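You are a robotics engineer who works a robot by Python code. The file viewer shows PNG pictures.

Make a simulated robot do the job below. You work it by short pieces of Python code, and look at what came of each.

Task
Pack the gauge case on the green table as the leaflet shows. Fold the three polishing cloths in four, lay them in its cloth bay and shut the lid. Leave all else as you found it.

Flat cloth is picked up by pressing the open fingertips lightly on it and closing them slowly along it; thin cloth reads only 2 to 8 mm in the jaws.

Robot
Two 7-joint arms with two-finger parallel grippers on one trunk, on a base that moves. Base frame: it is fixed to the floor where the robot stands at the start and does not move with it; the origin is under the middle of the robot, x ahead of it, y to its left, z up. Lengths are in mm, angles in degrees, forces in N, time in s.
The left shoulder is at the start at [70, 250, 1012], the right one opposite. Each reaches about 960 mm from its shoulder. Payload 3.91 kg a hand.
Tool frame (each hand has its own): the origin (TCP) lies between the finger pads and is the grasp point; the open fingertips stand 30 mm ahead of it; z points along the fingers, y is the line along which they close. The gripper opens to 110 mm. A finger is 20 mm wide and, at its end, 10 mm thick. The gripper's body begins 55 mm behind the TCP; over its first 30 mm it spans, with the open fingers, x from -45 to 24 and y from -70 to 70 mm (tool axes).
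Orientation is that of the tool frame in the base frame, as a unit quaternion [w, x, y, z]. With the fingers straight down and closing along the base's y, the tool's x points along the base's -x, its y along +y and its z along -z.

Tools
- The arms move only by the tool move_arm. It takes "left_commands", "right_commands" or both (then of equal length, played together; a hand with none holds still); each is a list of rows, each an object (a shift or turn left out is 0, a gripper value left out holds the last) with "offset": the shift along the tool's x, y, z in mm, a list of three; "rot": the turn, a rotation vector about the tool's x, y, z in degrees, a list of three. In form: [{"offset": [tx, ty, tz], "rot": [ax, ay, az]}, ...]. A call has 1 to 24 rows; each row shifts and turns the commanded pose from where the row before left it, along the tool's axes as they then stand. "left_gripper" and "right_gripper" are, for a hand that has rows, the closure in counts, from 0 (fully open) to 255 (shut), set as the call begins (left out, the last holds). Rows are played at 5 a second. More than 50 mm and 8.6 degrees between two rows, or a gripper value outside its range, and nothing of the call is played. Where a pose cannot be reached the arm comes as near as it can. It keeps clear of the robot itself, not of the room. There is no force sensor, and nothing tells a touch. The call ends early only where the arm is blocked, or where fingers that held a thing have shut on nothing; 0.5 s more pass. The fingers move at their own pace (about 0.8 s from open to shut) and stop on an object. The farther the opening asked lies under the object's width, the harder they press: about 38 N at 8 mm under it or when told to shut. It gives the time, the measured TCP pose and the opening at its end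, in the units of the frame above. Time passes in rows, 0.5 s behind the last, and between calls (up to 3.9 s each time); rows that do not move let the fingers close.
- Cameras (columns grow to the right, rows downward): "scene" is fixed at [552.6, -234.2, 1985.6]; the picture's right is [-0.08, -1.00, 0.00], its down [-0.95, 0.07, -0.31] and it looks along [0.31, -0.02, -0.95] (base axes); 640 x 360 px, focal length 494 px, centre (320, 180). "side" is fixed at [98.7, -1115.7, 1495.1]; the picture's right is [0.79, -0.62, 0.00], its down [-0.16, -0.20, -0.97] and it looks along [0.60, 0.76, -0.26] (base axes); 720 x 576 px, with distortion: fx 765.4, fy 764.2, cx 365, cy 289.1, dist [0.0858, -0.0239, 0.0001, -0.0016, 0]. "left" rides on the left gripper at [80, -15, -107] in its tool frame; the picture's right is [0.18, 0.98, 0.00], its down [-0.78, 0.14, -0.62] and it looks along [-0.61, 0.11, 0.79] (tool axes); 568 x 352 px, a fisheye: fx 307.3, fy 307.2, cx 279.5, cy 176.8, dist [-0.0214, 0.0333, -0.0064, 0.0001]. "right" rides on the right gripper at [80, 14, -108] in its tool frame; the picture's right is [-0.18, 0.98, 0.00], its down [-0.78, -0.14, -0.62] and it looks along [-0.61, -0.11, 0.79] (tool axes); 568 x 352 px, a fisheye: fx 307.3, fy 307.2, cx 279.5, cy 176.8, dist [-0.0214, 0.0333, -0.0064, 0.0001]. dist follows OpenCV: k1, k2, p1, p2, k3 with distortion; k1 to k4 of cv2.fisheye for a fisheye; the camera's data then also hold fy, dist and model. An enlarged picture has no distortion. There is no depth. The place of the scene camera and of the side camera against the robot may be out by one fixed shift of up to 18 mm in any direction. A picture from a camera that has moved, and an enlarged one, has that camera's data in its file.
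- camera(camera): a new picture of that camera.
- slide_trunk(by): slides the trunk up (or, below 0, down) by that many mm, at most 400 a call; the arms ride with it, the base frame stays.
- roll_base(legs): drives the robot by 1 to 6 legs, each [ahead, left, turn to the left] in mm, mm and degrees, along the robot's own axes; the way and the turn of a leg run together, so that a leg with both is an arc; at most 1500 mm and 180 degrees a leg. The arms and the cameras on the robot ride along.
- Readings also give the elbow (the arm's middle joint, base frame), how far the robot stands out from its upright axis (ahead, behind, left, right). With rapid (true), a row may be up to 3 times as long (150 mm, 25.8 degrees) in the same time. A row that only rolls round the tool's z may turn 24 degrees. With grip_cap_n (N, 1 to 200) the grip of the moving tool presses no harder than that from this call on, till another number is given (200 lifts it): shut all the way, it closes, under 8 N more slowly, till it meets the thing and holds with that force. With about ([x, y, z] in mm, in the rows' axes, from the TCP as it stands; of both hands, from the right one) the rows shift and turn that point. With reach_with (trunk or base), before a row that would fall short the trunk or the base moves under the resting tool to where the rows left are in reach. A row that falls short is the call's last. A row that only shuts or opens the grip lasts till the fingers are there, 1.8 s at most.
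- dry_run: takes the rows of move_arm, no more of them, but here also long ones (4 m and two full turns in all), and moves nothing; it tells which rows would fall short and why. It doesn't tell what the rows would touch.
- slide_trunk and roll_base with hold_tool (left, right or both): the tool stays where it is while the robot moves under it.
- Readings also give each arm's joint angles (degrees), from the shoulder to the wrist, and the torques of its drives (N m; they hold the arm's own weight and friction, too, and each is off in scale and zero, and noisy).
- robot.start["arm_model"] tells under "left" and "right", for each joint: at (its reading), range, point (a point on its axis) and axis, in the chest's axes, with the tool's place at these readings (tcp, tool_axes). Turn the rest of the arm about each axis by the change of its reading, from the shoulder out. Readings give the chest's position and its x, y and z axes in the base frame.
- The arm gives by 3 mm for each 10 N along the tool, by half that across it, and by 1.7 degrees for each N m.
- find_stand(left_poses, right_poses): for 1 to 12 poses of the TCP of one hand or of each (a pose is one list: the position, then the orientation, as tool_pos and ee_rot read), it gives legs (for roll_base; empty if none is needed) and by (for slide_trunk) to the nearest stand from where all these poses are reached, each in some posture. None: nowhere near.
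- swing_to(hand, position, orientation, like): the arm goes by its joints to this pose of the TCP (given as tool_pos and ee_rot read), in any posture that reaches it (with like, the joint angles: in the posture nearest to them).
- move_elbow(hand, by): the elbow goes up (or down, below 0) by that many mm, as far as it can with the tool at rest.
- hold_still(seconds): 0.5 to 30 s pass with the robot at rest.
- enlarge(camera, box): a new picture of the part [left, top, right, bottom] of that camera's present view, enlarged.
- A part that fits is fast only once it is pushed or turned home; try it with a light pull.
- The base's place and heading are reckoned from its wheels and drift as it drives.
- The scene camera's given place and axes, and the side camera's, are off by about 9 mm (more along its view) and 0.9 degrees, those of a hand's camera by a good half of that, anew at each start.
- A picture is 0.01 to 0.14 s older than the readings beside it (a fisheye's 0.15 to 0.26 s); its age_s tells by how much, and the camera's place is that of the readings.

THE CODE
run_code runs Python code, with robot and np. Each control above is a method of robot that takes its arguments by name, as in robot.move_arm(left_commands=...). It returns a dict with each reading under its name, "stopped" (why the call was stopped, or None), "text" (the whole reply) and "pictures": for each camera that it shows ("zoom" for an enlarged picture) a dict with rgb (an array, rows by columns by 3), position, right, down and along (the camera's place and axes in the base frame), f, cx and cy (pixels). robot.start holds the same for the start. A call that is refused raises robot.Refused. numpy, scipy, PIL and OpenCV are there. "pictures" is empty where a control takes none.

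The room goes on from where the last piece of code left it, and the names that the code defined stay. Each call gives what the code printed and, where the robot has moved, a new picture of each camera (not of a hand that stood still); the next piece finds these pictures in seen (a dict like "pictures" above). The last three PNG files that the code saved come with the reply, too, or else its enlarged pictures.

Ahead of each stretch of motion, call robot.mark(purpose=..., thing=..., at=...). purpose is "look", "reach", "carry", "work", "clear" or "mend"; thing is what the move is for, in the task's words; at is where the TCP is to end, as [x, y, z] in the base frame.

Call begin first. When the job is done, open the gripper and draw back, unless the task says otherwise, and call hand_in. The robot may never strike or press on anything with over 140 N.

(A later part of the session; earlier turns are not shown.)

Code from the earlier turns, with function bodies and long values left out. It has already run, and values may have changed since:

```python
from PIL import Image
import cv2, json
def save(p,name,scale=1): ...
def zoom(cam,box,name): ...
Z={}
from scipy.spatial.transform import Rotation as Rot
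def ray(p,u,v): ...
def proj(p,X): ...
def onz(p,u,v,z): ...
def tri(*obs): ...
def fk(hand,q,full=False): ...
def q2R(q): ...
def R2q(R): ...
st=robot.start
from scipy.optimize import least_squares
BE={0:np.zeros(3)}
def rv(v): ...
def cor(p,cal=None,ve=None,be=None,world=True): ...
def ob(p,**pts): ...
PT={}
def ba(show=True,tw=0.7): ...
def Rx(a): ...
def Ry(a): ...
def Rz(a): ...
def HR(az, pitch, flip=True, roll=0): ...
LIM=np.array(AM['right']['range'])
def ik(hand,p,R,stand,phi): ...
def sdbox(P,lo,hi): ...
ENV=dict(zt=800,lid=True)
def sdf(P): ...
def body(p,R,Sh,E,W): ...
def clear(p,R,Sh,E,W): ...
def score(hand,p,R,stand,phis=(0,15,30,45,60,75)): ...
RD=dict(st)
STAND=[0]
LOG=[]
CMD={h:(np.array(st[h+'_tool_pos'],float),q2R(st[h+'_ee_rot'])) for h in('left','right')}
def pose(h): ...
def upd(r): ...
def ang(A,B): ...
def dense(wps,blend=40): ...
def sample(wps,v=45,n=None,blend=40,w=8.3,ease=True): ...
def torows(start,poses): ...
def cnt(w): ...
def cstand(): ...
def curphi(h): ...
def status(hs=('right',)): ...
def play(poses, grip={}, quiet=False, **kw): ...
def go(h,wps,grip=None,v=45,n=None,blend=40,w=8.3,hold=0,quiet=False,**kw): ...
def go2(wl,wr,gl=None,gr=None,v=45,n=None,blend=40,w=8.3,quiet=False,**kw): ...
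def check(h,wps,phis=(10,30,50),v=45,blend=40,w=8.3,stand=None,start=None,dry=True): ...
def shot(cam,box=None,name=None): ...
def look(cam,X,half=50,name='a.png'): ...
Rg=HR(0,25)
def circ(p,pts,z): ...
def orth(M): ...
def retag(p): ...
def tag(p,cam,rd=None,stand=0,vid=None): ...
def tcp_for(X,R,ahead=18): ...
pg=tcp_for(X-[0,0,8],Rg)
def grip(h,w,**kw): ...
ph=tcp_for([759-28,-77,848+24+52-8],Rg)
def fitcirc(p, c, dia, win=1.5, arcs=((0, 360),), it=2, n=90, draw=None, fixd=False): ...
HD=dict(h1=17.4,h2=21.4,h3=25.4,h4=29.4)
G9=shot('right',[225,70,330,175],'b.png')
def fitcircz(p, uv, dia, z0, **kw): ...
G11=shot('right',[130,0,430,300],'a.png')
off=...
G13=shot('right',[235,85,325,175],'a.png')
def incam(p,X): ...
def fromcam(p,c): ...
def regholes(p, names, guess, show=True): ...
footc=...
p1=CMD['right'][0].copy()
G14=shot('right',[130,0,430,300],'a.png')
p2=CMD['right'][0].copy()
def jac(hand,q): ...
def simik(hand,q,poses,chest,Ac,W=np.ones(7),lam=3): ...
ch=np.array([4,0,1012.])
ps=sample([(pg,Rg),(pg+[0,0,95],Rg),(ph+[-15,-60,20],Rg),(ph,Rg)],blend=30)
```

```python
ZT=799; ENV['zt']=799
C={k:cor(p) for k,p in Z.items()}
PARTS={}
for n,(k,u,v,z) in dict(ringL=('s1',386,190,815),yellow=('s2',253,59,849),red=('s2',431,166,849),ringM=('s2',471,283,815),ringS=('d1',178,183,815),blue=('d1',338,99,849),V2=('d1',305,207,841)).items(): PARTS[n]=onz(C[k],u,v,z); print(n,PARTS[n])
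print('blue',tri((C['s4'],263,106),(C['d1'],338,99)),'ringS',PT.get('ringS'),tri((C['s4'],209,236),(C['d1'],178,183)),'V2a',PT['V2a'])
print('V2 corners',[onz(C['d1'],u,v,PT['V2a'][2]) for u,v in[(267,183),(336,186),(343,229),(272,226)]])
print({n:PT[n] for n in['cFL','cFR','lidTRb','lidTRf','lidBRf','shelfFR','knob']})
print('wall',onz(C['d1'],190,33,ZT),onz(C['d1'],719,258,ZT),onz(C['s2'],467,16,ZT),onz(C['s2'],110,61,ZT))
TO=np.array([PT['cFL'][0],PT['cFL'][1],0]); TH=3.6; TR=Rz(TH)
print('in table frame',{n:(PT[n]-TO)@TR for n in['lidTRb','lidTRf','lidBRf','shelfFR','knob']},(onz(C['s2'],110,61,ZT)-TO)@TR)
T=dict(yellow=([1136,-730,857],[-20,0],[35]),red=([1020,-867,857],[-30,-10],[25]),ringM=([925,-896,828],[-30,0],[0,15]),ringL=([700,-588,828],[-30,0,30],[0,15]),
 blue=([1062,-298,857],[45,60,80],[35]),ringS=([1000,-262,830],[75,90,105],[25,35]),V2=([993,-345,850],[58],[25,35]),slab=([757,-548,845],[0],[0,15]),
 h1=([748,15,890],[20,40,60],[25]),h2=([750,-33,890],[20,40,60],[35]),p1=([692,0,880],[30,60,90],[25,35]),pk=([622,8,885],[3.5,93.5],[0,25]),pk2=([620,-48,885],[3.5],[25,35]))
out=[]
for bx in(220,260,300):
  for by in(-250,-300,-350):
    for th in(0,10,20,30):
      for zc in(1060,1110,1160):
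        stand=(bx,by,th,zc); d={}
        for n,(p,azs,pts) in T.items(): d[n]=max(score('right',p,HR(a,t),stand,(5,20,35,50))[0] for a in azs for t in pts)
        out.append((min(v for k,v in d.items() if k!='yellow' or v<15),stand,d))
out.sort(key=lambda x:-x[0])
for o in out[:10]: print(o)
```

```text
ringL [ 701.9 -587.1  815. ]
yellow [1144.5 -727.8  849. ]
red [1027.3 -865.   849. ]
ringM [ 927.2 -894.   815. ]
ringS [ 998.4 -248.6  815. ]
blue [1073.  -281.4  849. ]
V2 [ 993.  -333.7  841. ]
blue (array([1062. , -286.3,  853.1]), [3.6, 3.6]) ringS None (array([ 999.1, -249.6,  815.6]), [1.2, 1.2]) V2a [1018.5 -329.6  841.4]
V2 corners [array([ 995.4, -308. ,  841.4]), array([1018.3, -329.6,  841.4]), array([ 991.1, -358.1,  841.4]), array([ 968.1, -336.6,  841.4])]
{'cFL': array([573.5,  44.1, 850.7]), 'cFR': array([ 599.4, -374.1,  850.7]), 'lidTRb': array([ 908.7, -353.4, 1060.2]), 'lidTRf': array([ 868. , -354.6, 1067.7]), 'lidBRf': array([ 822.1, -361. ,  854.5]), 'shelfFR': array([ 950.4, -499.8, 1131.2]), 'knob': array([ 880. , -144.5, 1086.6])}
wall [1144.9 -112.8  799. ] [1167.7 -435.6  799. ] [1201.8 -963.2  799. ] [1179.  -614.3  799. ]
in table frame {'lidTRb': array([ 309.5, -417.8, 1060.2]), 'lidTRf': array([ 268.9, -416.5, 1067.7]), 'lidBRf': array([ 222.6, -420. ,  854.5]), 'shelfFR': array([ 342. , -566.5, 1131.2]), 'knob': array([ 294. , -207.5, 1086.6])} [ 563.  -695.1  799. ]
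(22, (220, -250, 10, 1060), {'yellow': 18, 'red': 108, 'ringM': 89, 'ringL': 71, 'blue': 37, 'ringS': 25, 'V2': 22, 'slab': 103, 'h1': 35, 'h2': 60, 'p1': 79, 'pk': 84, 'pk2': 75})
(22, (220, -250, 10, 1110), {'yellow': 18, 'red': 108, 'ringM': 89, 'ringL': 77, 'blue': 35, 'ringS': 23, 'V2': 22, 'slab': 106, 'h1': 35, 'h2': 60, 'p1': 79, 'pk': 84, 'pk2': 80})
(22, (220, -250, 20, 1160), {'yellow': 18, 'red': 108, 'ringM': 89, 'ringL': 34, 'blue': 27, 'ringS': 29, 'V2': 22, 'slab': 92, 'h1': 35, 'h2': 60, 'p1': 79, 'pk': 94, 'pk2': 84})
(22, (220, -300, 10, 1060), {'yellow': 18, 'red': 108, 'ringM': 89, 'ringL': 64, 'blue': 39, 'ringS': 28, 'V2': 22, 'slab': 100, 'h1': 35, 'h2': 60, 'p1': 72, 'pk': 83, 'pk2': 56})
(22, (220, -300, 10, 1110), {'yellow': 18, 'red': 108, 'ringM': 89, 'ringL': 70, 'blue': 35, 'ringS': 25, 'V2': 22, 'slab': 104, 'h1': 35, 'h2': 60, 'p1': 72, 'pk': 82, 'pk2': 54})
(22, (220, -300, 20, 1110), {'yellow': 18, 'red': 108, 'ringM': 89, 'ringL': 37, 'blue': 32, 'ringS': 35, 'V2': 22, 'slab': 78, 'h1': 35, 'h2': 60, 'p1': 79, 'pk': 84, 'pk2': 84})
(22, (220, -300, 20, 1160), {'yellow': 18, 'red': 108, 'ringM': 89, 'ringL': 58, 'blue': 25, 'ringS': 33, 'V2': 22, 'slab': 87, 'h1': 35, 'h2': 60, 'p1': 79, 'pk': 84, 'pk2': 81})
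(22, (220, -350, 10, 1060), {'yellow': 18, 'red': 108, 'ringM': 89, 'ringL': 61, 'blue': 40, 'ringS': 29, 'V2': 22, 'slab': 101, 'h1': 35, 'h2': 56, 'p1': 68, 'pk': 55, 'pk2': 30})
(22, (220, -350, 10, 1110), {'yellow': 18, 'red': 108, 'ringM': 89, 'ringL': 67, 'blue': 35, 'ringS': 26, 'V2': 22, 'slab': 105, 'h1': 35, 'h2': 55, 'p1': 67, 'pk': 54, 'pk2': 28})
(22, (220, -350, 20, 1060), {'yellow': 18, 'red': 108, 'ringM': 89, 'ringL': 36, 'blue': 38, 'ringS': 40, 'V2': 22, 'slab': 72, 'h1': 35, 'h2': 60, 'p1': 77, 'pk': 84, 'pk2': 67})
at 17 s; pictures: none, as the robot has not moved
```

```python
TO=np.array([573.5,44.1,0])
def sdf(P):
    Q=(P-TO)@TR; out={}
    out['table']=sdbox(Q,[-55,-1040,ZT-30],[570,45,ZT])
    out['case']=sdbox(Q,[0,-420,790],[222,0,851])
    if ENV.get('plugs',True): out['plugs']=sdbox(Q,[160,-205,850],[192,-25,879])
    if ENV['lid']:
        L=(Q-np.array([222.6,0,854.5]))@Ry(12.2); out['lid']=sdbox(L,[0,-420,0],[42,0,219])
        out['knob']=sdbox(L,[11,-219,219],[32,-198,243])
    out['shelf']=sdbox(Q,[342,-568,1118],[570,-85,1132])
    L=(Q-np.array([354,0,1132]))@Ry(20); out['leaflet']=sdbox(L,[0,-540,0],[200,-110,320])
    out['wall']=563-Q[:,0]
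    out['beige']=sdbox(Q,[-225,55,0],[570,1200,870])
    return out
def clear(p,R,Sh,E,W,all=False):
    P,r,nm=body(np.array(p,float),R,Sh,E,W); L=[]
    for k,d in sdf(P).items():
        d=d-r; i=int(np.argmin(d)); L.append((round(float(d[i])),k,nm[i]))
    return sorted(L) if all else min(L)
def simik(hand,q,poses,chest,Ac,lam=3,marg=25):
    q=np.array(q,float); out=[]; errs=[]
    for p,R in poses:
        pc=Ac@(np.array(p)-chest); Rc=Ac@R
        for it in range(7):
            J,tcp,Rt,pts=jac(hand,q); e=np.r_[pc-tcp,Rot.from_matrix(Rc@Rt.T).as_rotvec()*300]
            if it<2: e=e*0.5
            Ji=J.T@np.linalg.inv(J@J.T+lam**2*np.eye(6)); dq=np.degrees(Ji@e)
            if it<4:
                g=np.clip(marg-(q-LIM[:,0]),0,None)-np.clip(marg-(LIM[:,1]-q),0,None); g[3]=0; g[1]*=0.3
                dq+=(np.eye(7)-Ji@J)@g*0.5
            q=np.clip(q+dq,LIM[:,0],LIM[:,1])
        out.append(q.copy()); errs.append(np.linalg.norm(e))
    return np.array(out),np.array(errs)
def sim(h,wps,stand=None,start=None,q0=None,v=45,blend=40,w=8.3,dry=False,show=True):
    s0=start or CMD[h]; ps=sample([s0]+list(wps),v,None,blend,w); sd=stand or cstand()
    B=Rz(sd[2]); ch=np.array([sd[0],sd[1],sd[3]])+B@np.array([3,0,0])
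    Q,er=simik(h,RD[h+'_joint angles'] if q0 is None else q0,ps,ch,B.T); worst={}
    for i,((p,R),q) in enumerate(zip(ps,Q)):
        _,_,pts,_=fk(h,q,True); pts=pts@B.T+ch
        for c in clear(p,R,pts[1],pts[3],pts[5],True):
            if c[1] not in worst or c[0]<worst[c[1]][0]: worst[c[1]]=(c[0],c[2],i)
    m=np.minimum(Q-LIM[:,0],LIM[:,1]-Q)
    if show: print(h,'rows',len(ps),'err',er.max().round(1),'jmargin',m.min(0).round(),'end q',Q[-1].round(),'elbow',pts[3].round(),'\n   ',{k:v for k,v in sorted(worst.items(),key=lambda x:x[1][0]) if v[0]<90})
    if dry:
        k=int(np.ceil(len(ps)/24)); pp=ps[::-1][::k][::-1]
        print('    dry:',robot.dry_run(**{h+'_commands':torows(s0,pp)})['text'])
    return Q[-1]
ST1=(235,-310,15,1080)
def torel(p,R,sd,now):  # pose that becomes (p,R) at stand sd, seen from stand now
    B=Rz(now[2]-sd[2]); return B@(np.array(p,float)-[sd[0],sd[1],sd[3]])+[now[0],now[1],now[3]], B@R
Rred=HR(-15,25); hov=(np.array([1003,-860,965.]),Rred)
pr_,Rr_=torel(*hov,ST1,(-3,-2,-0.2,1012)); print(pr_)
p0=CMD['right'][0]
wr=[(p0+[-15,0,75],Rg),([640,-400,960],HR(-12,25)),(pr_,Rr_)]
wl=[([450,300,1130],HR(-90,5)),([360,420,1080],HR(0,10))]
q=sim('right',wr,dry=True); ql=sim('left',wl,dry=True)
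# further simulation at the new stand
gp=tcp_for(PARTS['red']-[0,0,8],Rred); q=sim('right',[(gp,Rred)],ST1,hov,q)
R1=HR(30,25); pl=tcp_for(PT['h1']+[0,0,22],R1)
q=sim('right',[(gp+[-10,0,110],Rred),([720,-450,980],HR(10,25)),([680,-100,970],R1),(pl+[-22,-12,45],R1),(pl,R1)],ST1,(gp,Rred),q)
Ry_=HR(-5,35); gy=tcp_for(PARTS['yellow']-[0,0,8],Ry_)
q=sim('right',[(pl+[-20,-10,80],R1),([680,-150,980],R1),([760,-520,980],HR(5,30)),(gy+[-50,0,80],Ry_),(gy,Ry_)],ST1,(pl,R1),q)
R2=HR(25,35); pl2=tcp_for(PT['h2']+[0,0,22],R2)
q=sim('right',[(gy+[-30,0,110],Ry_),([760,-520,980],HR(5,35)),([680,-150,980],R2),(pl2+[-22,-12,45],R2),(pl2,R2)],ST1,(gy,Ry_),q)
Rb=HR(55,35); gb=tcp_for(PARTS['blue']-[0,0,8],Rb)
q=sim('right',[(pl2+[-20,-10,80],R2),([690,-250,970],R2),([760,-470,950],HR(35,35)),([980,-460,930],HR(50,35)),(gb+[-30,-40,60],Rb),(gb,Rb)],ST1,(pl2,R2),q)
```

```text
[ 593.9 -734.1  897. ]
right rows 18 err 0.0 jmargin [ 44.  42.  25.  43.  68.  41. 111.] end q [ 123.   79. -122.   75.  -95.   69.   26.] elbow [ 158. -638. 1056.] 
    {'lid': (42, 'cam', 0), 'knob': (79, 'cam', 0), 'plugs': (88, 'grip', 0)}
    dry: every row is in reach
left rows 23 err 0.0 jmargin [17. 51. 24. 20. 99.  0. 44.] end q [ 149.   83. -104.  124.  -65.  115.   46.] elbow [ 114.  646. 1065.] 
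    {}
    dry: every row is in reach
right rows 4 err 0.0 jmargin [ 51.  70.  24.  68.  70.  49. 145.] end q [ 107.   75. -122.   70.  -92.   55.   27.] elbow [ 581. -870. 1108.] 
    {'table': (89, 'grip', 3)}
right rows 27 err 0.0 jmargin [45. 17. 26.  3. 62. 34. 77.] end q [ 102.   -6. -107.   85. -101.   67.   80.] elbow [ 727. -376. 1161.] 
    {'lid': (32, 'cam', 26), 'plugs': (42, 'grip', 26), 'case': (67, 'grip', 26), 'beige': (76, 'grip', 26)}
right rows 26 err 0.0 jmargin [48. 18. 30.  4. 54. 34. 79.] end q [  97.   57. -117.   60.  -92.   43.   29.] elbow [ 674. -789. 1103.] 
    {'wall': (17, 'cam', 25), 'lid': (44, 'cam', 0), 'plugs': (68, 'grip', 0), 'table': (76, 'grip', 25), 'shelf': (83, 'cam', 16)}
right rows 25 err 0.0 jmargin [47. 23. 30.  1. 48. 35. 68.] end q [ 103.    0. -109.   98. -116.   70.   97.] elbow [ 740. -415. 1166.] 
    {'wall': (24, 'cam', 0), 'plugs': (40, 'grip', 24), 'case': (53, 'grip', 24), 'lid': (57, 'cam', 24), 'shelf': (84, 'cam', 7)}
right rows 22 err 0.0 jmargin [51. 24. 30.  2. 49. 39. 71.] end q [  95.   33. -110.   68.  -74.   40.   -9.] elbow [ 753. -636. 1103.] 
    {'shelf': (-12, 'wrist', 17), 'leaflet': (2, 'wrist', 18), 'lid': (39, 'grip', 18), 'wall': (44, 'grip', 21), 'plugs': (63, 'grip', 0), 'table': (76, 'grip', 21), 'case': (79, 'grip', 0)}
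at 17 s; pictures: scene, side
```

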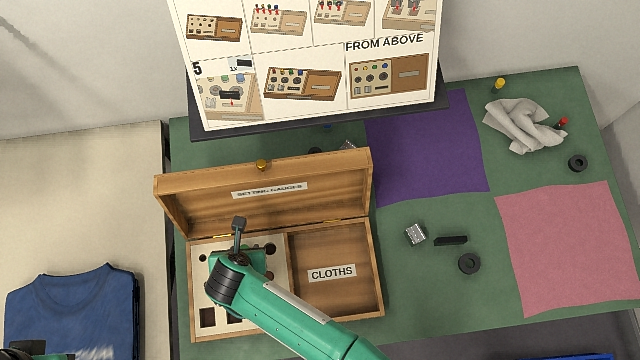

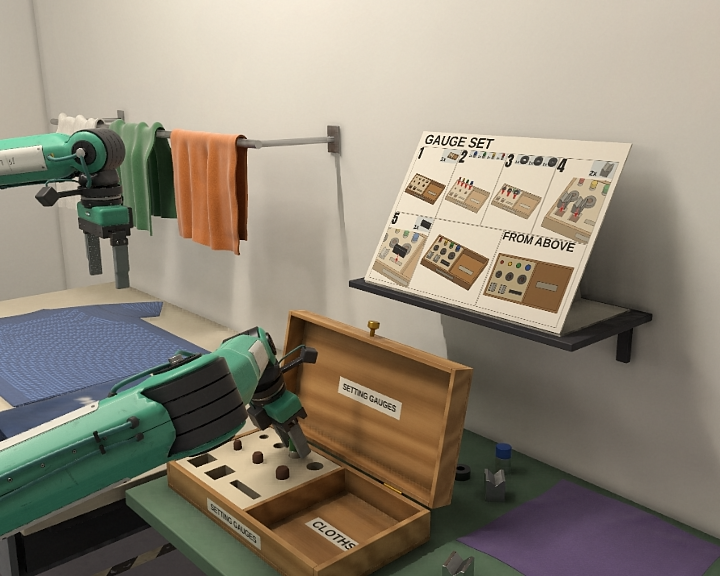

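```python
ST1=(205,-305,13,1075)
pr_,Rr_=torel(*hov,ST1,(-3,-2,-0.2,1012)); print(pr_)
wr=[(p0+[-15,0,75],Rg),([650,-400,960],HR(-12,25)),(pr_,Rr_)]
wl=[([490,300,1110],HR(-90,8)),([450,430,1020],HR(0,15))]
q=sim('right',wr); ql=sim('left',wl)
robot.mark(purpose='clear',thing='green plug gauge',at=pr_.tolist())
# the right hand's lift is kept straight by giving both hands the same number of rows
go2(wl,wr,gr=45,n=24,blend=30)
```

```text
[ 647.2 -724.6  902. ]
right rows 18 err 0.0 jmargin [ 46.  42.  25.  45.  70.  42. 111.] end q [ 118.   70. -122.   65.  -89.   66.   23.] elbow [ 212. -620. 1075.] 
    {'lid': (42, 'cam', 0), 'knob': (79, 'cam', 0), 'plugs': (87, 'grip', 0)}
left rows 23 err 0.0 jmargin [21. 51. 23. 24. 86. 17. 43.] end q [ 147.   81. -119.  120.  -78.   98.   39.] elbow [ 127.  643. 1073.] 
    {}
t 22.0 stopped None base [-3.1, -1.6, -0.2] chest [2.9, -0.3, 1012.1]
left [ 450.5  431.1 1020.9] err [0.5 1.1 0.9] 0.24 open 110.0 q [146.4, 80.9, -118.3, 119.7, -78.3, 97.8, 38.1] elbow [121.9, 642.0, 1074.0] phi -9 tq [10.09, -12.85, 8.01, -3.81, -0.27, -0.3, -0.08]
right [ 647.  -724.   903.1] err [-0.2  0.6  1.1] 0.22 open 45.2 q [118.1, 70.1, -121.1, 65.4, -89.1, 66.7, 23.0] elbow [208.9, -620.0, 1075.0] phi 9 tq [20.1, -9.27, 8.71, -1.62, -0.4, -0.42, 0.02]
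at 22 s; pictures: scene, right, left, side
```

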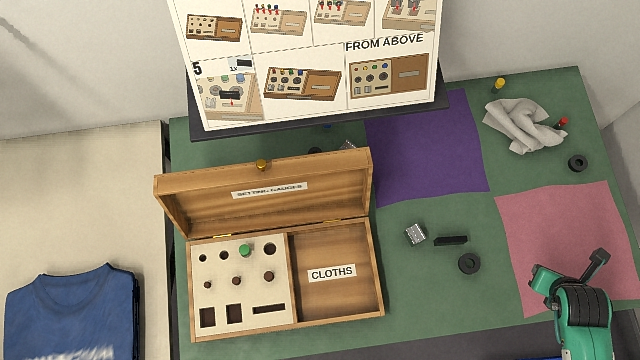

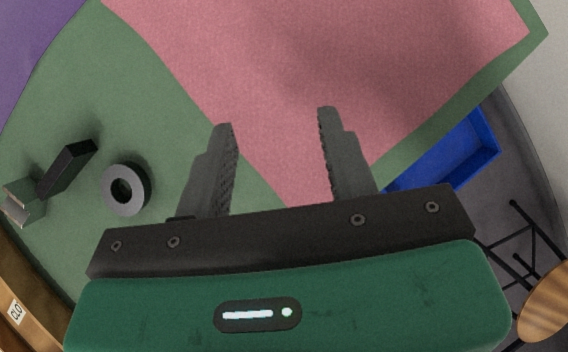

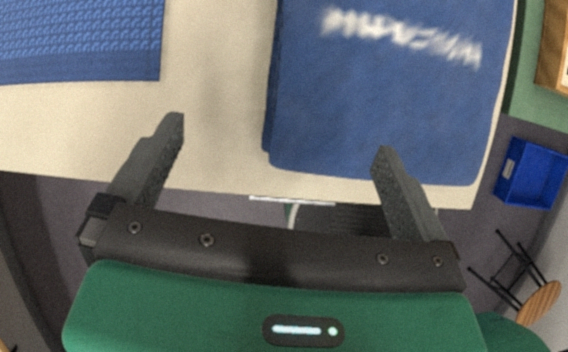

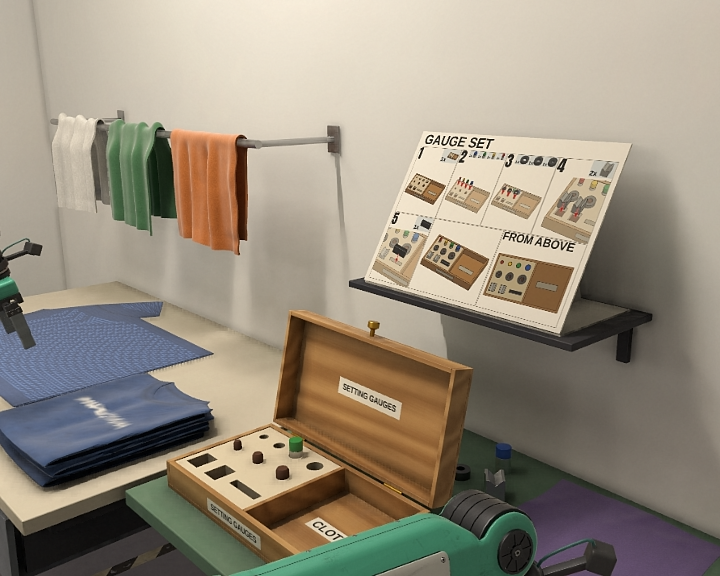

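```python
pl_=shot('left'); prr=shot('right'); print('stool seat',tri((cor(pl_),540,300),(cor(prr),552,300)),'foot',onz(cor(pl_),498,230,0),onz(cor(pl_),469,268,0))
H1=shot('right',[0,110,170,280],'a.png')
robot.mark(purpose='reach',thing='red plug gauge',at=hov[0].tolist())
def moved(r):
    upd(r)
    for h in CMD: CMD[h]=pose(h)
    print(r['text'])
old={h:CMD[h] for h in CMD}; s0=cstand()
r=robot.slide_trunk(by=63); upd(r)
x,y,th=RD['robot x, y, heading']; d=Rz(-th)@np.array([205-x,-305-y,0])
r=robot.roll_base(legs=[[float(d[0]),float(d[1]),13-th]]); moved(r); STAND[0]=1
s1=cstand()
for h in CMD: print(h,torel(*old[h],s0,s1)[0],CMD[h][0])
```

```text
stool seat (array([ -249.3, -1066.7,   461.8]), [5.5, 5.5]) foot [ -111.8 -1009.1     0. ] [-389.3 -926.2    0. ]
time: 26.0
left_tool_pos: [584.2, 248.5, 1083.3]
left_ee_rot: [-0.015, 0.985, 0.111, 0.13]
left_opening: 110.0
left_joint angles: [147.5, 80.7, -119.5, 119.8, -78.2, 97.6, 38.2]
left_joint torques: [10.76, -13.06, 8.36, -5.01, -0.23, -0.25, -0.13]
left_elbow: [217.2, 381.8, 1138.7]
right_tool_pos: [1031.9, -833.6, 964.8]
right_ee_rot: [0.029, 0.968, -0.132, 0.214]
right_opening: 45.2
right_joint angles: [119.3, 70.1, -122.7, 65.8, -88.8, 66.2, 23.2]
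right_joint torques: [19.98, -11.24, 8.87, -1.47, -0.23, -0.32, 0.06]
right_elbow: [581.1, -829.1, 1139.9]
trunk travel left (down, up): [-510.0, 430.0]
robot x, y, heading: [241.7, -270.7, 12.7]
stands out: [680.0, 290.0, 720.0, 780.0]
chest position: [243.8, -271.0, 1074.3]
chest axes: [[0.975, 0.2224, -0.0031], [-0.2224, 0.975, 0.0009], [0.0032, -0.0001, 1.0]]
left [ 583.6  248.3 1082.2] [ 584.2  248.5 1083.3]
right [1033.5 -833.1  964.2] [1031.9 -833.6  964.8]
at 26 s; pictures: scene, right, left, side, a.png
```

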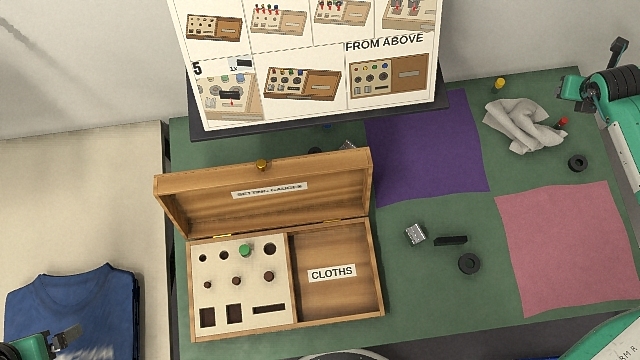

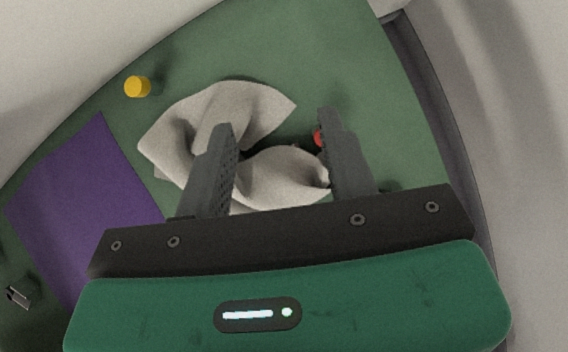

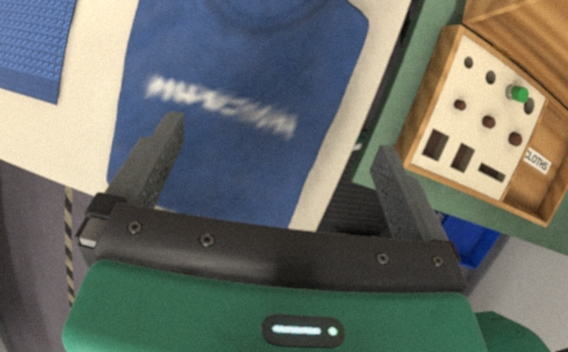

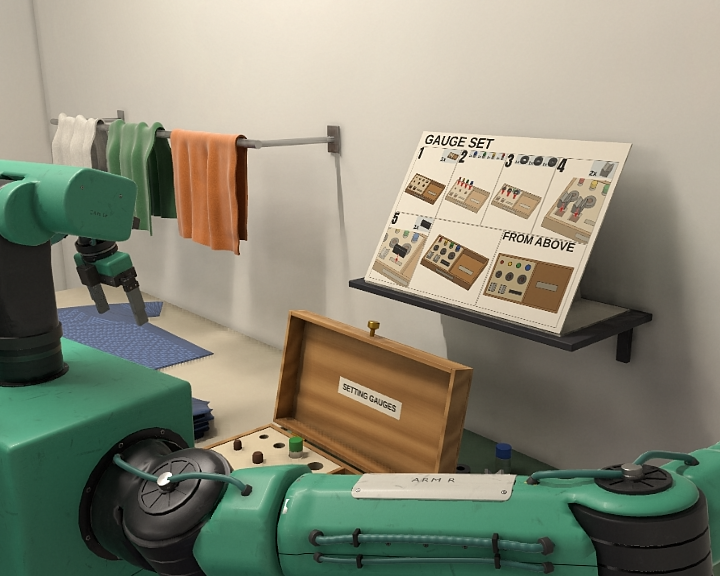

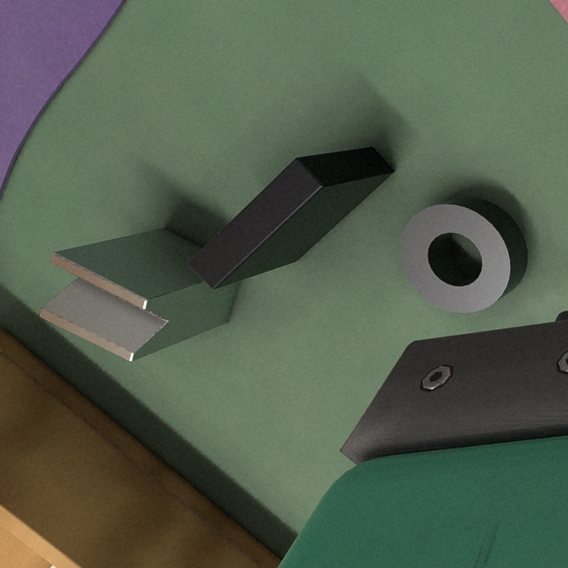

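```python
H2=shot('right',[90,40,250,200],'a.png')
H3=shot('right',[255,70,365,180],'b.png')
H4=shot('left',[405,30,565,210],'c.png')
```

```text
at 26 s; pictures: a.png, b.png, c.png
```

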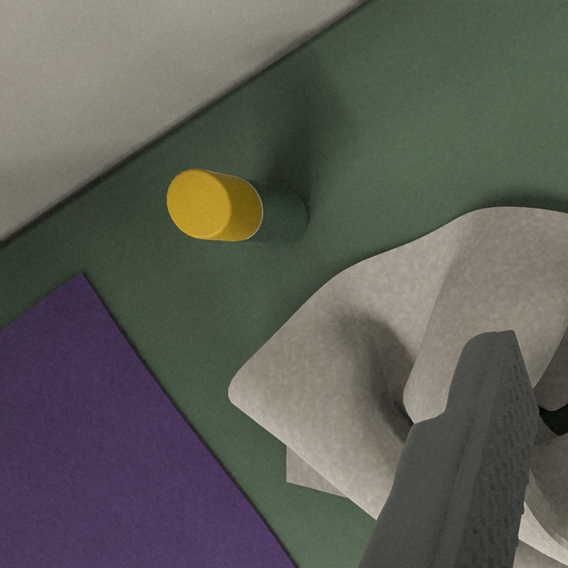

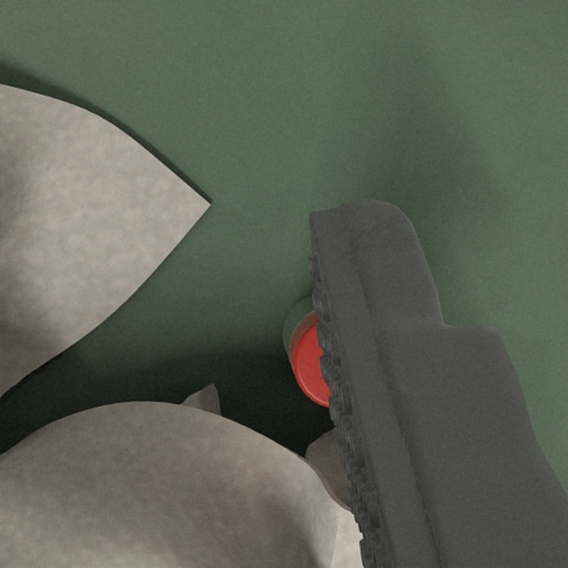

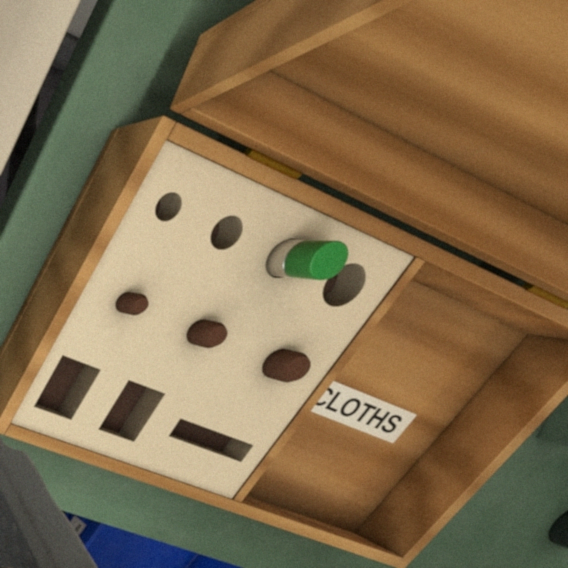

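```python
ob(H2,yellow=(199,204),purBR=(83,272),gA=(287,482)); ob(Z['s2'],yellow=(253,59),purBR=(155,78),gA=(204,172),gB=(388.5,157)); ob(H3,gB=(211,205)); ob(Z['s9'],purBR=(467,20))
ob(H4,h1=(168.5,206.5),h2=(226.5,232),v1BL=(63,356),v1BR=(100,368),v1FL=(35,404),v1FR=(71,418),v2BL=(129,381),v2BR=(165,393),v2FL=(99,428),v2FR=(135,441),sBL=(180,419),sBR=(252,444),sFL=(169,436),sFR=(242,462),labBR=(416,416),labFR=(393,443),cBL=(165,117))
ob(H1,ringL=(455,258),slabFR=(298,157),slabNR=(321,185),slabNL=(215,288),slabFL=(190,264),V1a=(54,252),V1b=(145,299),V1c=(132,361),V1d=(41,315))
ba(tw=0.4)
for n in ['yellow','purBR','gA','gB','ringL','slabFR','slabNR','slabNL','slabFL','V1a','V1b','V1c','V1d','h1','h4']: print(n,PT[n])
def told(X,s=None):
    b=BE.get(STAND[0] if s is None else s,np.zeros(3)); c0=np.array([700,-400,0.]); return Rz(-b[2])@(np.array(X,float)-c0-[b[0],b[1],0])+c0
pl3=lambda p:cor(p,ve={},be={})
p=pl3(H3); im=p['rgb'].copy(); g=told(onz(cor(Z['s2']),431,166,849)); print('red by scene',g,proj(p,g))
print(fitcirc(p,onz(p,338,360,849),16,arcs=((10,150),),fixd=True,draw=im)); Image.fromarray(im).save('a.png')
print('yellow',fitcircz(pl3(H2),(199,204),20,849), told(PT['yellow']))
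```

```text
scene [  1.71  -3.58 -29.16   0.41   0.08   0.37]
side [-5.97 -3.84 -4.81 -0.29  0.23  0.04]
left [ 5.13 -3.48 -9.51  0.15  0.41  0.07]
right [ 0.6   0.39 -6.47 -0.39 -0.44  0.11]
VE {'left0': array([-0.91, -0.99,  0.05,  0.  , -0.03, -0.06]), 'right0': array([ 0.24,  1.44, -0.73,  0.13,  0.25, -0.03]), 'r618_-430_936': array([ 0.95,  0.25, -0.92, -0.13,  0.15, -0.08]), 'r723_-76_934': array([ 0.34,  0.08, -0.12,  0.09,  0.14,  0.03]), 'l584_248_1083': array([ 0.13,  0.43,  2.91,  0.08, -0.21,  0.05]), 'r1032_-834_965': array([-0.07, -0.48,  0.31, -0.05,  0.03,  0.06]), 'r647_-724_903': array([-0.48, -0.31,  0.02,  0.04, -0.01,  0.04])} BE {0: array([0., 0., 0.]), 1: array([ 3.91, -2.88,  0.4 ])}
('scene', None, 'slabNR', array([-0.  ,  2.65]))
('side', None, 'lidTLb', array([ 2.77, -0.27]))
('tool', 'right0', (10, -55, 30), array([-0.64, -0.23]))
('tool', 'right0', (-10, -55, 30), array([0.01, 0.17]))
('tool', 'right0', (10, 55, 30), array([-0.04, -0.44]))
('tool', 'right0', (-10, 55, 30), array([-0.03,  0.46]))
('tool', 'r618_-430_936', (10, -29.85, 30), array([ 0.09, -0.32]))
('tool', 'r618_-430_936', (10, 29.85, 30), array([-0.31, -0.07]))
('tool', 'r618_-430_936', (-10, -29.85, 30), array([0.66, 0.05]))
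('tool', 'r618_-430_936', (-10, 29.85, 30), array([0.23, 0.58]))
yellow [1142.5 -726.4  848.1]
purBR [1155.5 -650.4  802.1]
gA [1056.1 -680.4  801.9]
gB [1058.5 -852.7  801.3]
ringL [ 701.4 -585.2  816.6]
slabFR [ 761.5 -581.7  839.7]
slabNR [ 748.5 -581.2  839.9]
slabNL [ 749.1 -511.7  838.7]
slabFL [ 761.4 -511.8  839.2]
V1a [ 797.8 -471.4  841.6]
V1b [ 761.9 -486.9  841.6]
V1c [ 749.5 -458.8  841.4]
V1d [ 785.8 -443.6  841.4]
h1 [751.6  20.  848.4]
h4 [ 761.5 -131.5  848.4]
red by scene [1019.1 -862.   849. ] [[341.7 358.7]]
(array([1018.6, -861.6,  849. ]), 16.0, 0.08, 0.77)
yellow (array([1137.5, -724.5,  845.1]), 0.08, 0.93) [1136.3 -726.6  848.1]
at 26 s; pictures: a.png
```

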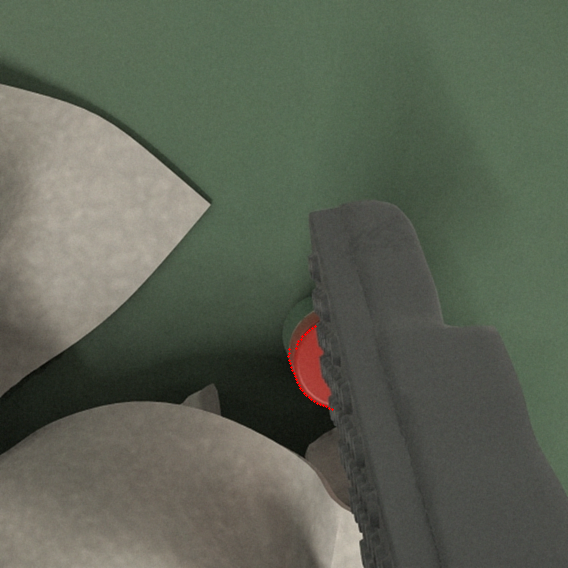

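```python
def plug_tcp(top,R,pitch):
    # top of the plug in the tool frame so that the low finger corner stays 5 mm above the insert
    a=np.radians(pitch); d=24-(12*np.cos(a)+10*np.sin(a))
    return np.array(top,float)-[0,0,d]-18*R[:,2]-[0,0,1.0]
gp=plug_tcp([1018.8,-861.7,849],Rred,25); print(gp)
wp=[(gp+[0,0,50],Rred),(gp,Rred)]
sim('right',wp)
robot.mark(purpose='reach',thing='red plug gauge',at=gp.tolist())
go('right',wp,grip=38,v=28,blend=15)
H5=shot('right',[225,70,330,175],'a.png')
p=pl3(H5); print(fitcircz(p,proj(p,[1018.8,-861.7,849])[0],16,849,win=3,it=3))
```

```text
[1011.5 -859.7  855.4]
right rows 4 err 0.0 jmargin [ 53.  73.  24.  65.  74.  51. 149.] end q [ 107.   74. -122.   67.  -89.   54.   23.] elbow [ 571. -842. 1103.] 
    {'table': (87, 'grip', 3)}
t 28.3 stopped None base [241.6, -270.6, 12.7] chest [243.3, -270.6, 1074.3]
right [1011.5 -858.7  856.5] err [0.  1.  1.1] 0.19 open 38.4 q [108.7, 74.1, -123.2, 67.5, -88.8, 54.6, 22.6] elbow [568.0, -842.0, 1104.9] phi 16 tq [19.33, -7.21, 9.56, -1.86, -0.32, -0.37, 0.01]
(array([1018. , -860. ,  851.8]), 0.02, 0.91)
at 28 s; pictures: scene, right, side, a.png
```

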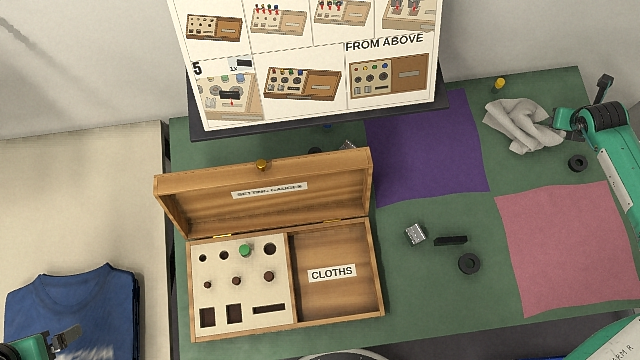

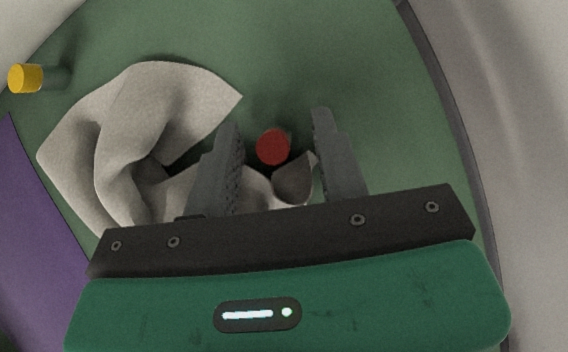

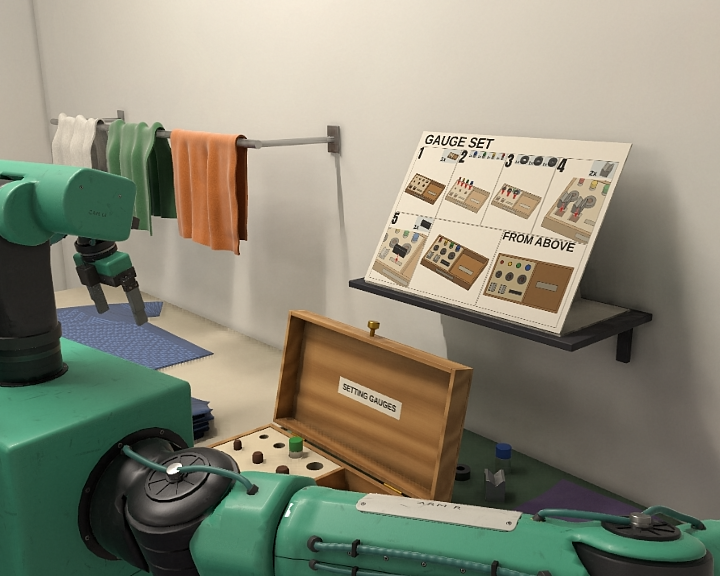

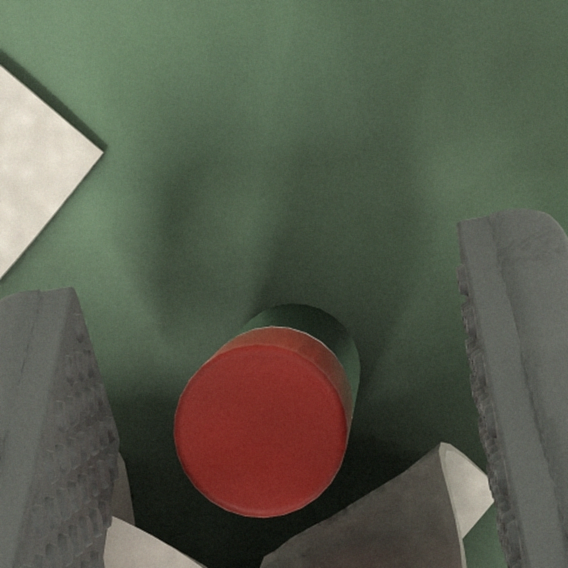

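```python
gp=gp+[0,0.5,2.5]
play({'right':[(gp,Rred)]},{'right':0})
H6=shot('right',[225,70,330,175],'a.png')
R1=HR(30,25); h1t=told(PT['h1'])
def ahead(R): 
    a=R[:,0].copy(); a[2]=0; return a/np.linalg.norm(a)
hv=plug_tcp(h1t+[0,0,50+22],R1,25)-24*ahead(R1)
wp=[(gp+[-5,0,105],Rred),([800,-520,975],HR(10,25)),([700,-330,975],HR(22,25)),([690,-90,970],R1),(hv,R1)]
sim('right',wp,blend=45,dry=True)
```

```text
t 28.9 stopped None base [241.6, -270.6, 12.7] chest [243.4, -270.7, 1074.3]
right [1011.1 -857.8  858.6] err [-0.4  1.4  0.7] 0.17 open 14.8 q [109.0, 74.3, -123.1, 68.0, -89.3, 54.5, 23.0] elbow [567.0, -842.8, 1105.2] phi 16 tq [18.48, -7.86, 9.2, -2.42, -0.15, -0.47, -0.05]
right rows 25 err 0.0 jmargin [44. 21. 25.  5. 64. 37. 81.] end q [ 109.   -2. -106.   96.  -97.   68.   84.] elbow [ 727. -381. 1204.] 
    {'lid': (63, 'cam', 24), 'shelf': (82, 'cam', 9), 'plugs': (88, 'grip', 24)}
    dry: every row is in reach
at 29 s; pictures: scene, right, side, a.png
```

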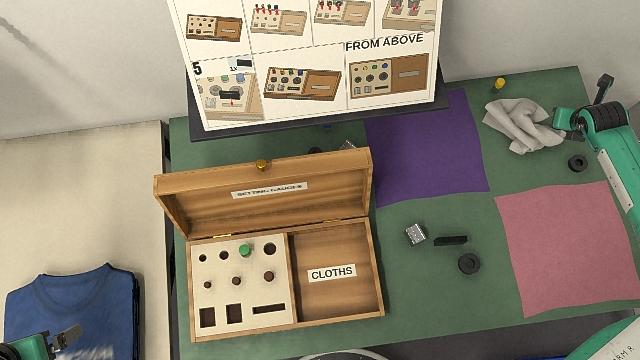

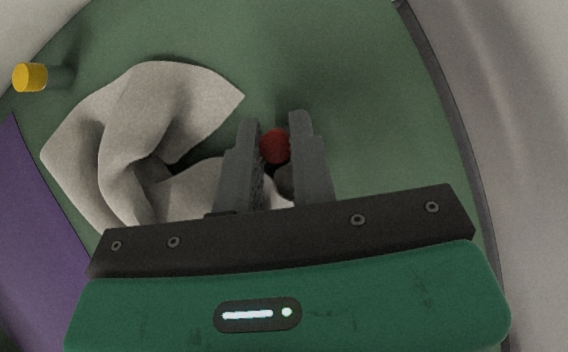

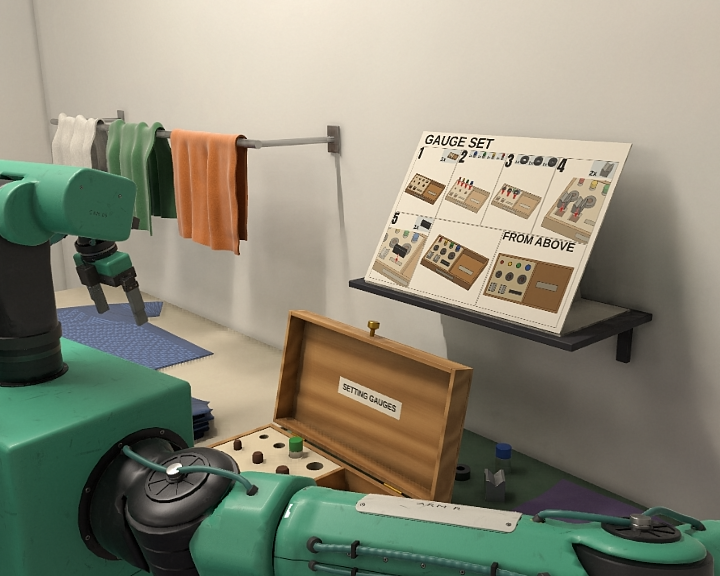

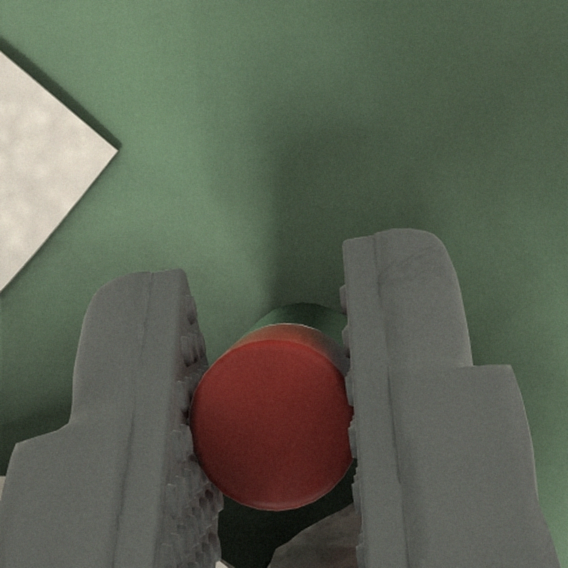

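```python
wp=[(gp+[-5,0,105],Rred),([830,-520,970],HR(10,25)),([735,-330,970],HR(22,25)),([705,-80,965],R1),(hv,R1)]
sim('right',wp,blend=45,v=48)
robot.mark(purpose='carry',thing='red plug gauge',at=plug_tcp(h1t+[0,0,30],R1,25).tolist())
go('right',wp,blend=45,v=48)
I1=shot('right',[190,20,450,280],'a.png'); I2=shot('right',[225,70,330,175],'b.png')
```

```text
right rows 23 err 0.0 jmargin [46. 21. 25.  9. 64. 40. 84.] end q [ 109.   -2. -106.   96.  -97.   68.   84.] elbow [ 727. -381. 1203.] 
    {'shelf': (58, 'cam', 9), 'lid': (60, 'cam', 12), 'leaflet': (81, 'cam', 9), 'plugs': (88, 'grip', 22)}
t 34.0 stopped None base [241.6, -270.6, 12.7] chest [243.1, -267.6, 1074.0]
right [721.3  10.1 927.4] err [-2.   3.4  0.5] 0.16 open 14.8 q [109.1, -2.0, -104.7, 95.8, -98.1, 68.9, 84.2] elbow [726.0, -382.1, 1199.9] phi 24 tq [26.25, 5.11, 9.32, -3.34, -0.58, 0.13, -0.1]
at 34 s; pictures: scene, right, side, a.png, b.png
```

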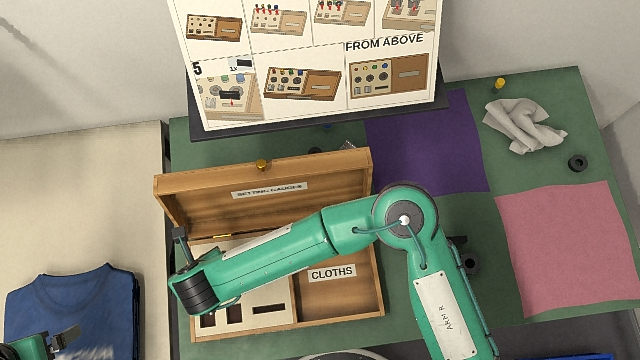

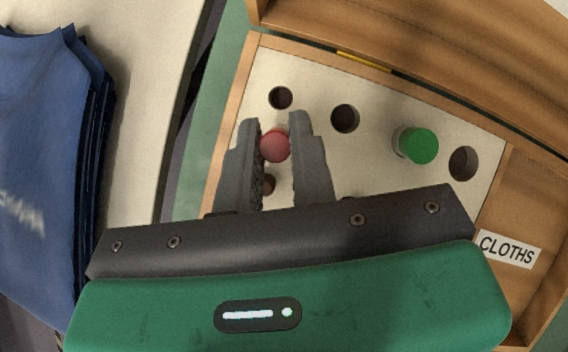

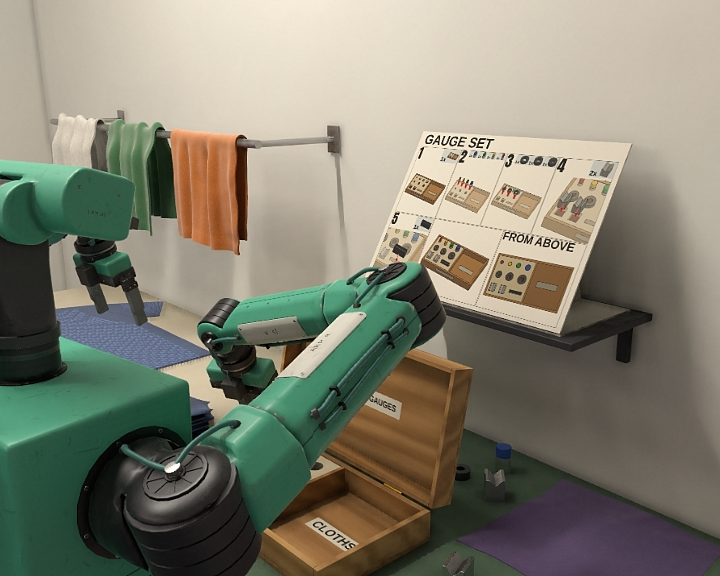

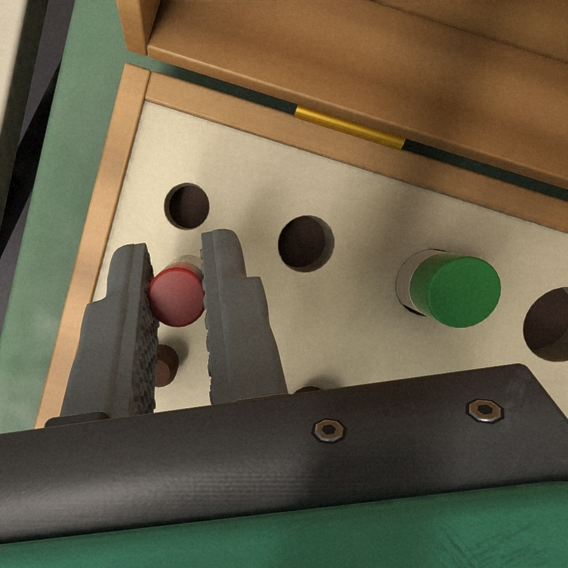

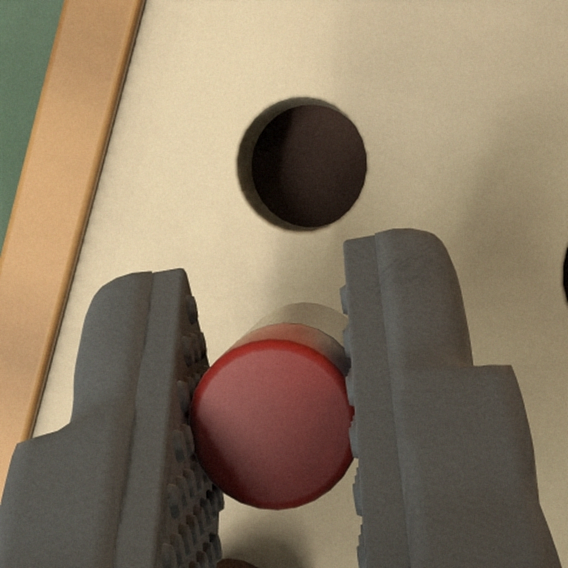

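```python
HD=dict(h1=17.4,h2=21.4,h3=25.4,h4=29.4)
def plugfoot(p,uv,dia,ztop,az,name='a.png',arcs=None):
    im=p['rgb'].copy()
    top=fitcircz(p,uv,dia,ztop,win=1.2,arcs=arcs or((az-50,az+50),(az+125,az+235))); fitcirc(p,top[0],dia,win=0.8,draw=im,arcs=arcs or((az-50,az+50),(az+125,az+235)))
    ft=fitcirc(p,top[0]-[0,0,50],dia,arcs=((az-50,az+25),),fixd=True,win=1.0,draw=im)
    print('top',top,'foot',ft); Image.fromarray(im).save(name); return top[0],ft[0]
with np.printoptions(precision=2):
    p=pl3(I2); top,ft=plugfoot(p,(275,424),16,920,30)
    hole=fitcircz(p,(302,164),17.47,848); print('hole',hole)
    p1_=pl3(I1); Tm=regholes(p1_,['h1','h2','h4'],hole[0]-PT['h1']); print(Tm(PT['h1']))
    p6=pl3(H6); plugfoot(p6,(275,424),16,851,-15,'b.png')
    print('top in tool',I2['tR'].T@(top-I2['tp']))
```

```text
top (array([727.33,  12.66, 920.54]), 0.02, 0.96) foot (array([727.38,  12.67, 870.54]), 16.0, 0.05, 0.89)
hole (array([749.76,  23.29, 848.12]), 0.03, 1.0)
h1 (array([749.83,  23.47, 848.12]), np.float64(17.41), 0.04, 1.0)
h2 (array([752.81, -24.45, 848.12]), np.float64(21.36), 0.05, 1.0)
h4 (array([ 759.22, -127.97,  848.13]), np.float64(29.36), 0.03, 1.0)
shift [-2.01  3.39 -0.57 -0.19] res [ 0.16  0.16 -0.23 -0.24  0.07  0.09]
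[749.8   23.41 847.87]
top (array([1017.72, -860.44,  852.36]), 0.02, 0.94) foot (array([1018.02, -860.3 ,  802.36]), 16.0, 0.04, 0.84)
top in tool [ 2.64 -0.32  9.46]
at 34 s; pictures: a.png, b.png
```

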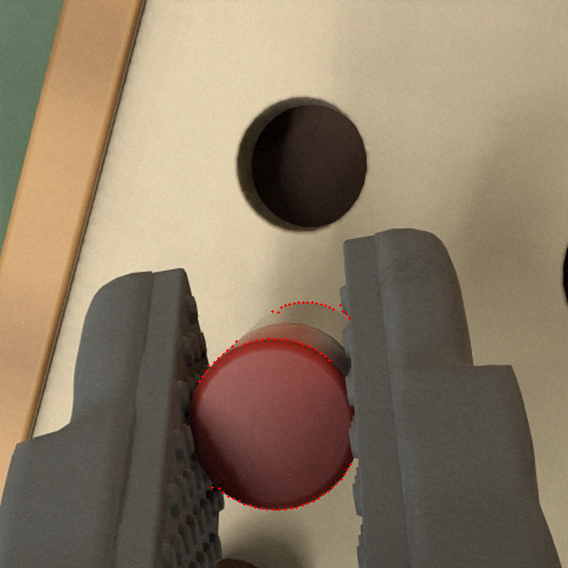

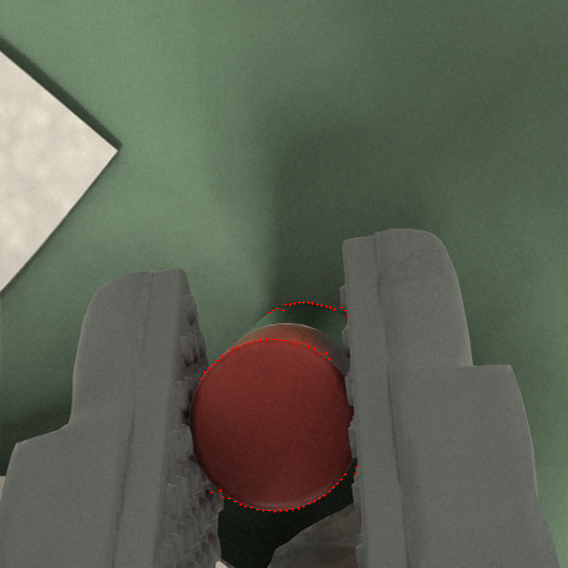

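```python
footc=incam(pl3(I2),ft); p0=CMD['right'][0].copy(); d=hole[0]-ft
go('right',[(p0+[d[0]*0.8,d[1]*0.8,-8],R1),(p0+[d[0],d[1],d[2]+4],R1)],v=14,blend=8)
def overlay(p,circles,name):
    im=p['rgb'].copy()
    for X,dd,col in circles:
        for a in range(0,360,8):
            u,v=proj(p,X+dd/2*np.array([np.cos(np.radians(a)),np.sin(np.radians(a)),0]))[0]; cv2.circle(im,(int(round(u)),int(round(v))),1,col,-1)
    Image.fromarray(im).save(name)
def gap(hn,names,guess,dia,box=[190,20,500,330]):
    A=shot('right',box,'a.png'); Bz=shot('right',[235,85,325,175])
    with np.printoptions(precision=2):
        p=pl3(A); Tm=regholes(p,names,guess); f=fromcam(p,footc); h=Tm(PT[hn]); print('d',h-f)
        pb=pl3(Bz); overlay(pb,[(h,dia+1.5,(255,0,0)),(f,dia,(0,255,255))],'b.png')
    return h-f,h-PT[hn]
d,off=gap('h1',['h2','h4'],hole[0]-PT['h1'],16)
```

```text
t 35.8 stopped None base [241.6, -270.6, 12.7] chest [243.2, -267.7, 1074.0]
right [745.   18.3 909.1] err [-0.7  0.9  0.7] 0.04 open 14.8 q [106.7, -2.6, -106.1, 91.6, -99.1, 67.5, 81.2] elbow [730.1, -376.9, 1183.9] phi 24 tq [27.79, 4.1, 9.45, -2.86, -0.43, 0.1, -0.11]
h2 (array([752.7 , -27.27, 848.12]), np.float64(21.4), 0.04, 1.0)
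h4 (array([ 759.19, -131.01,  848.13]), np.float64(29.22), 0.11, 0.79)
shift [-2.22  0.47 -0.41 -0.11] res [-0.  0. -0.  0.]
d [-1.42  0.15 -4.13]
at 36 s; pictures: scene, right, side, a.png, b.png
```

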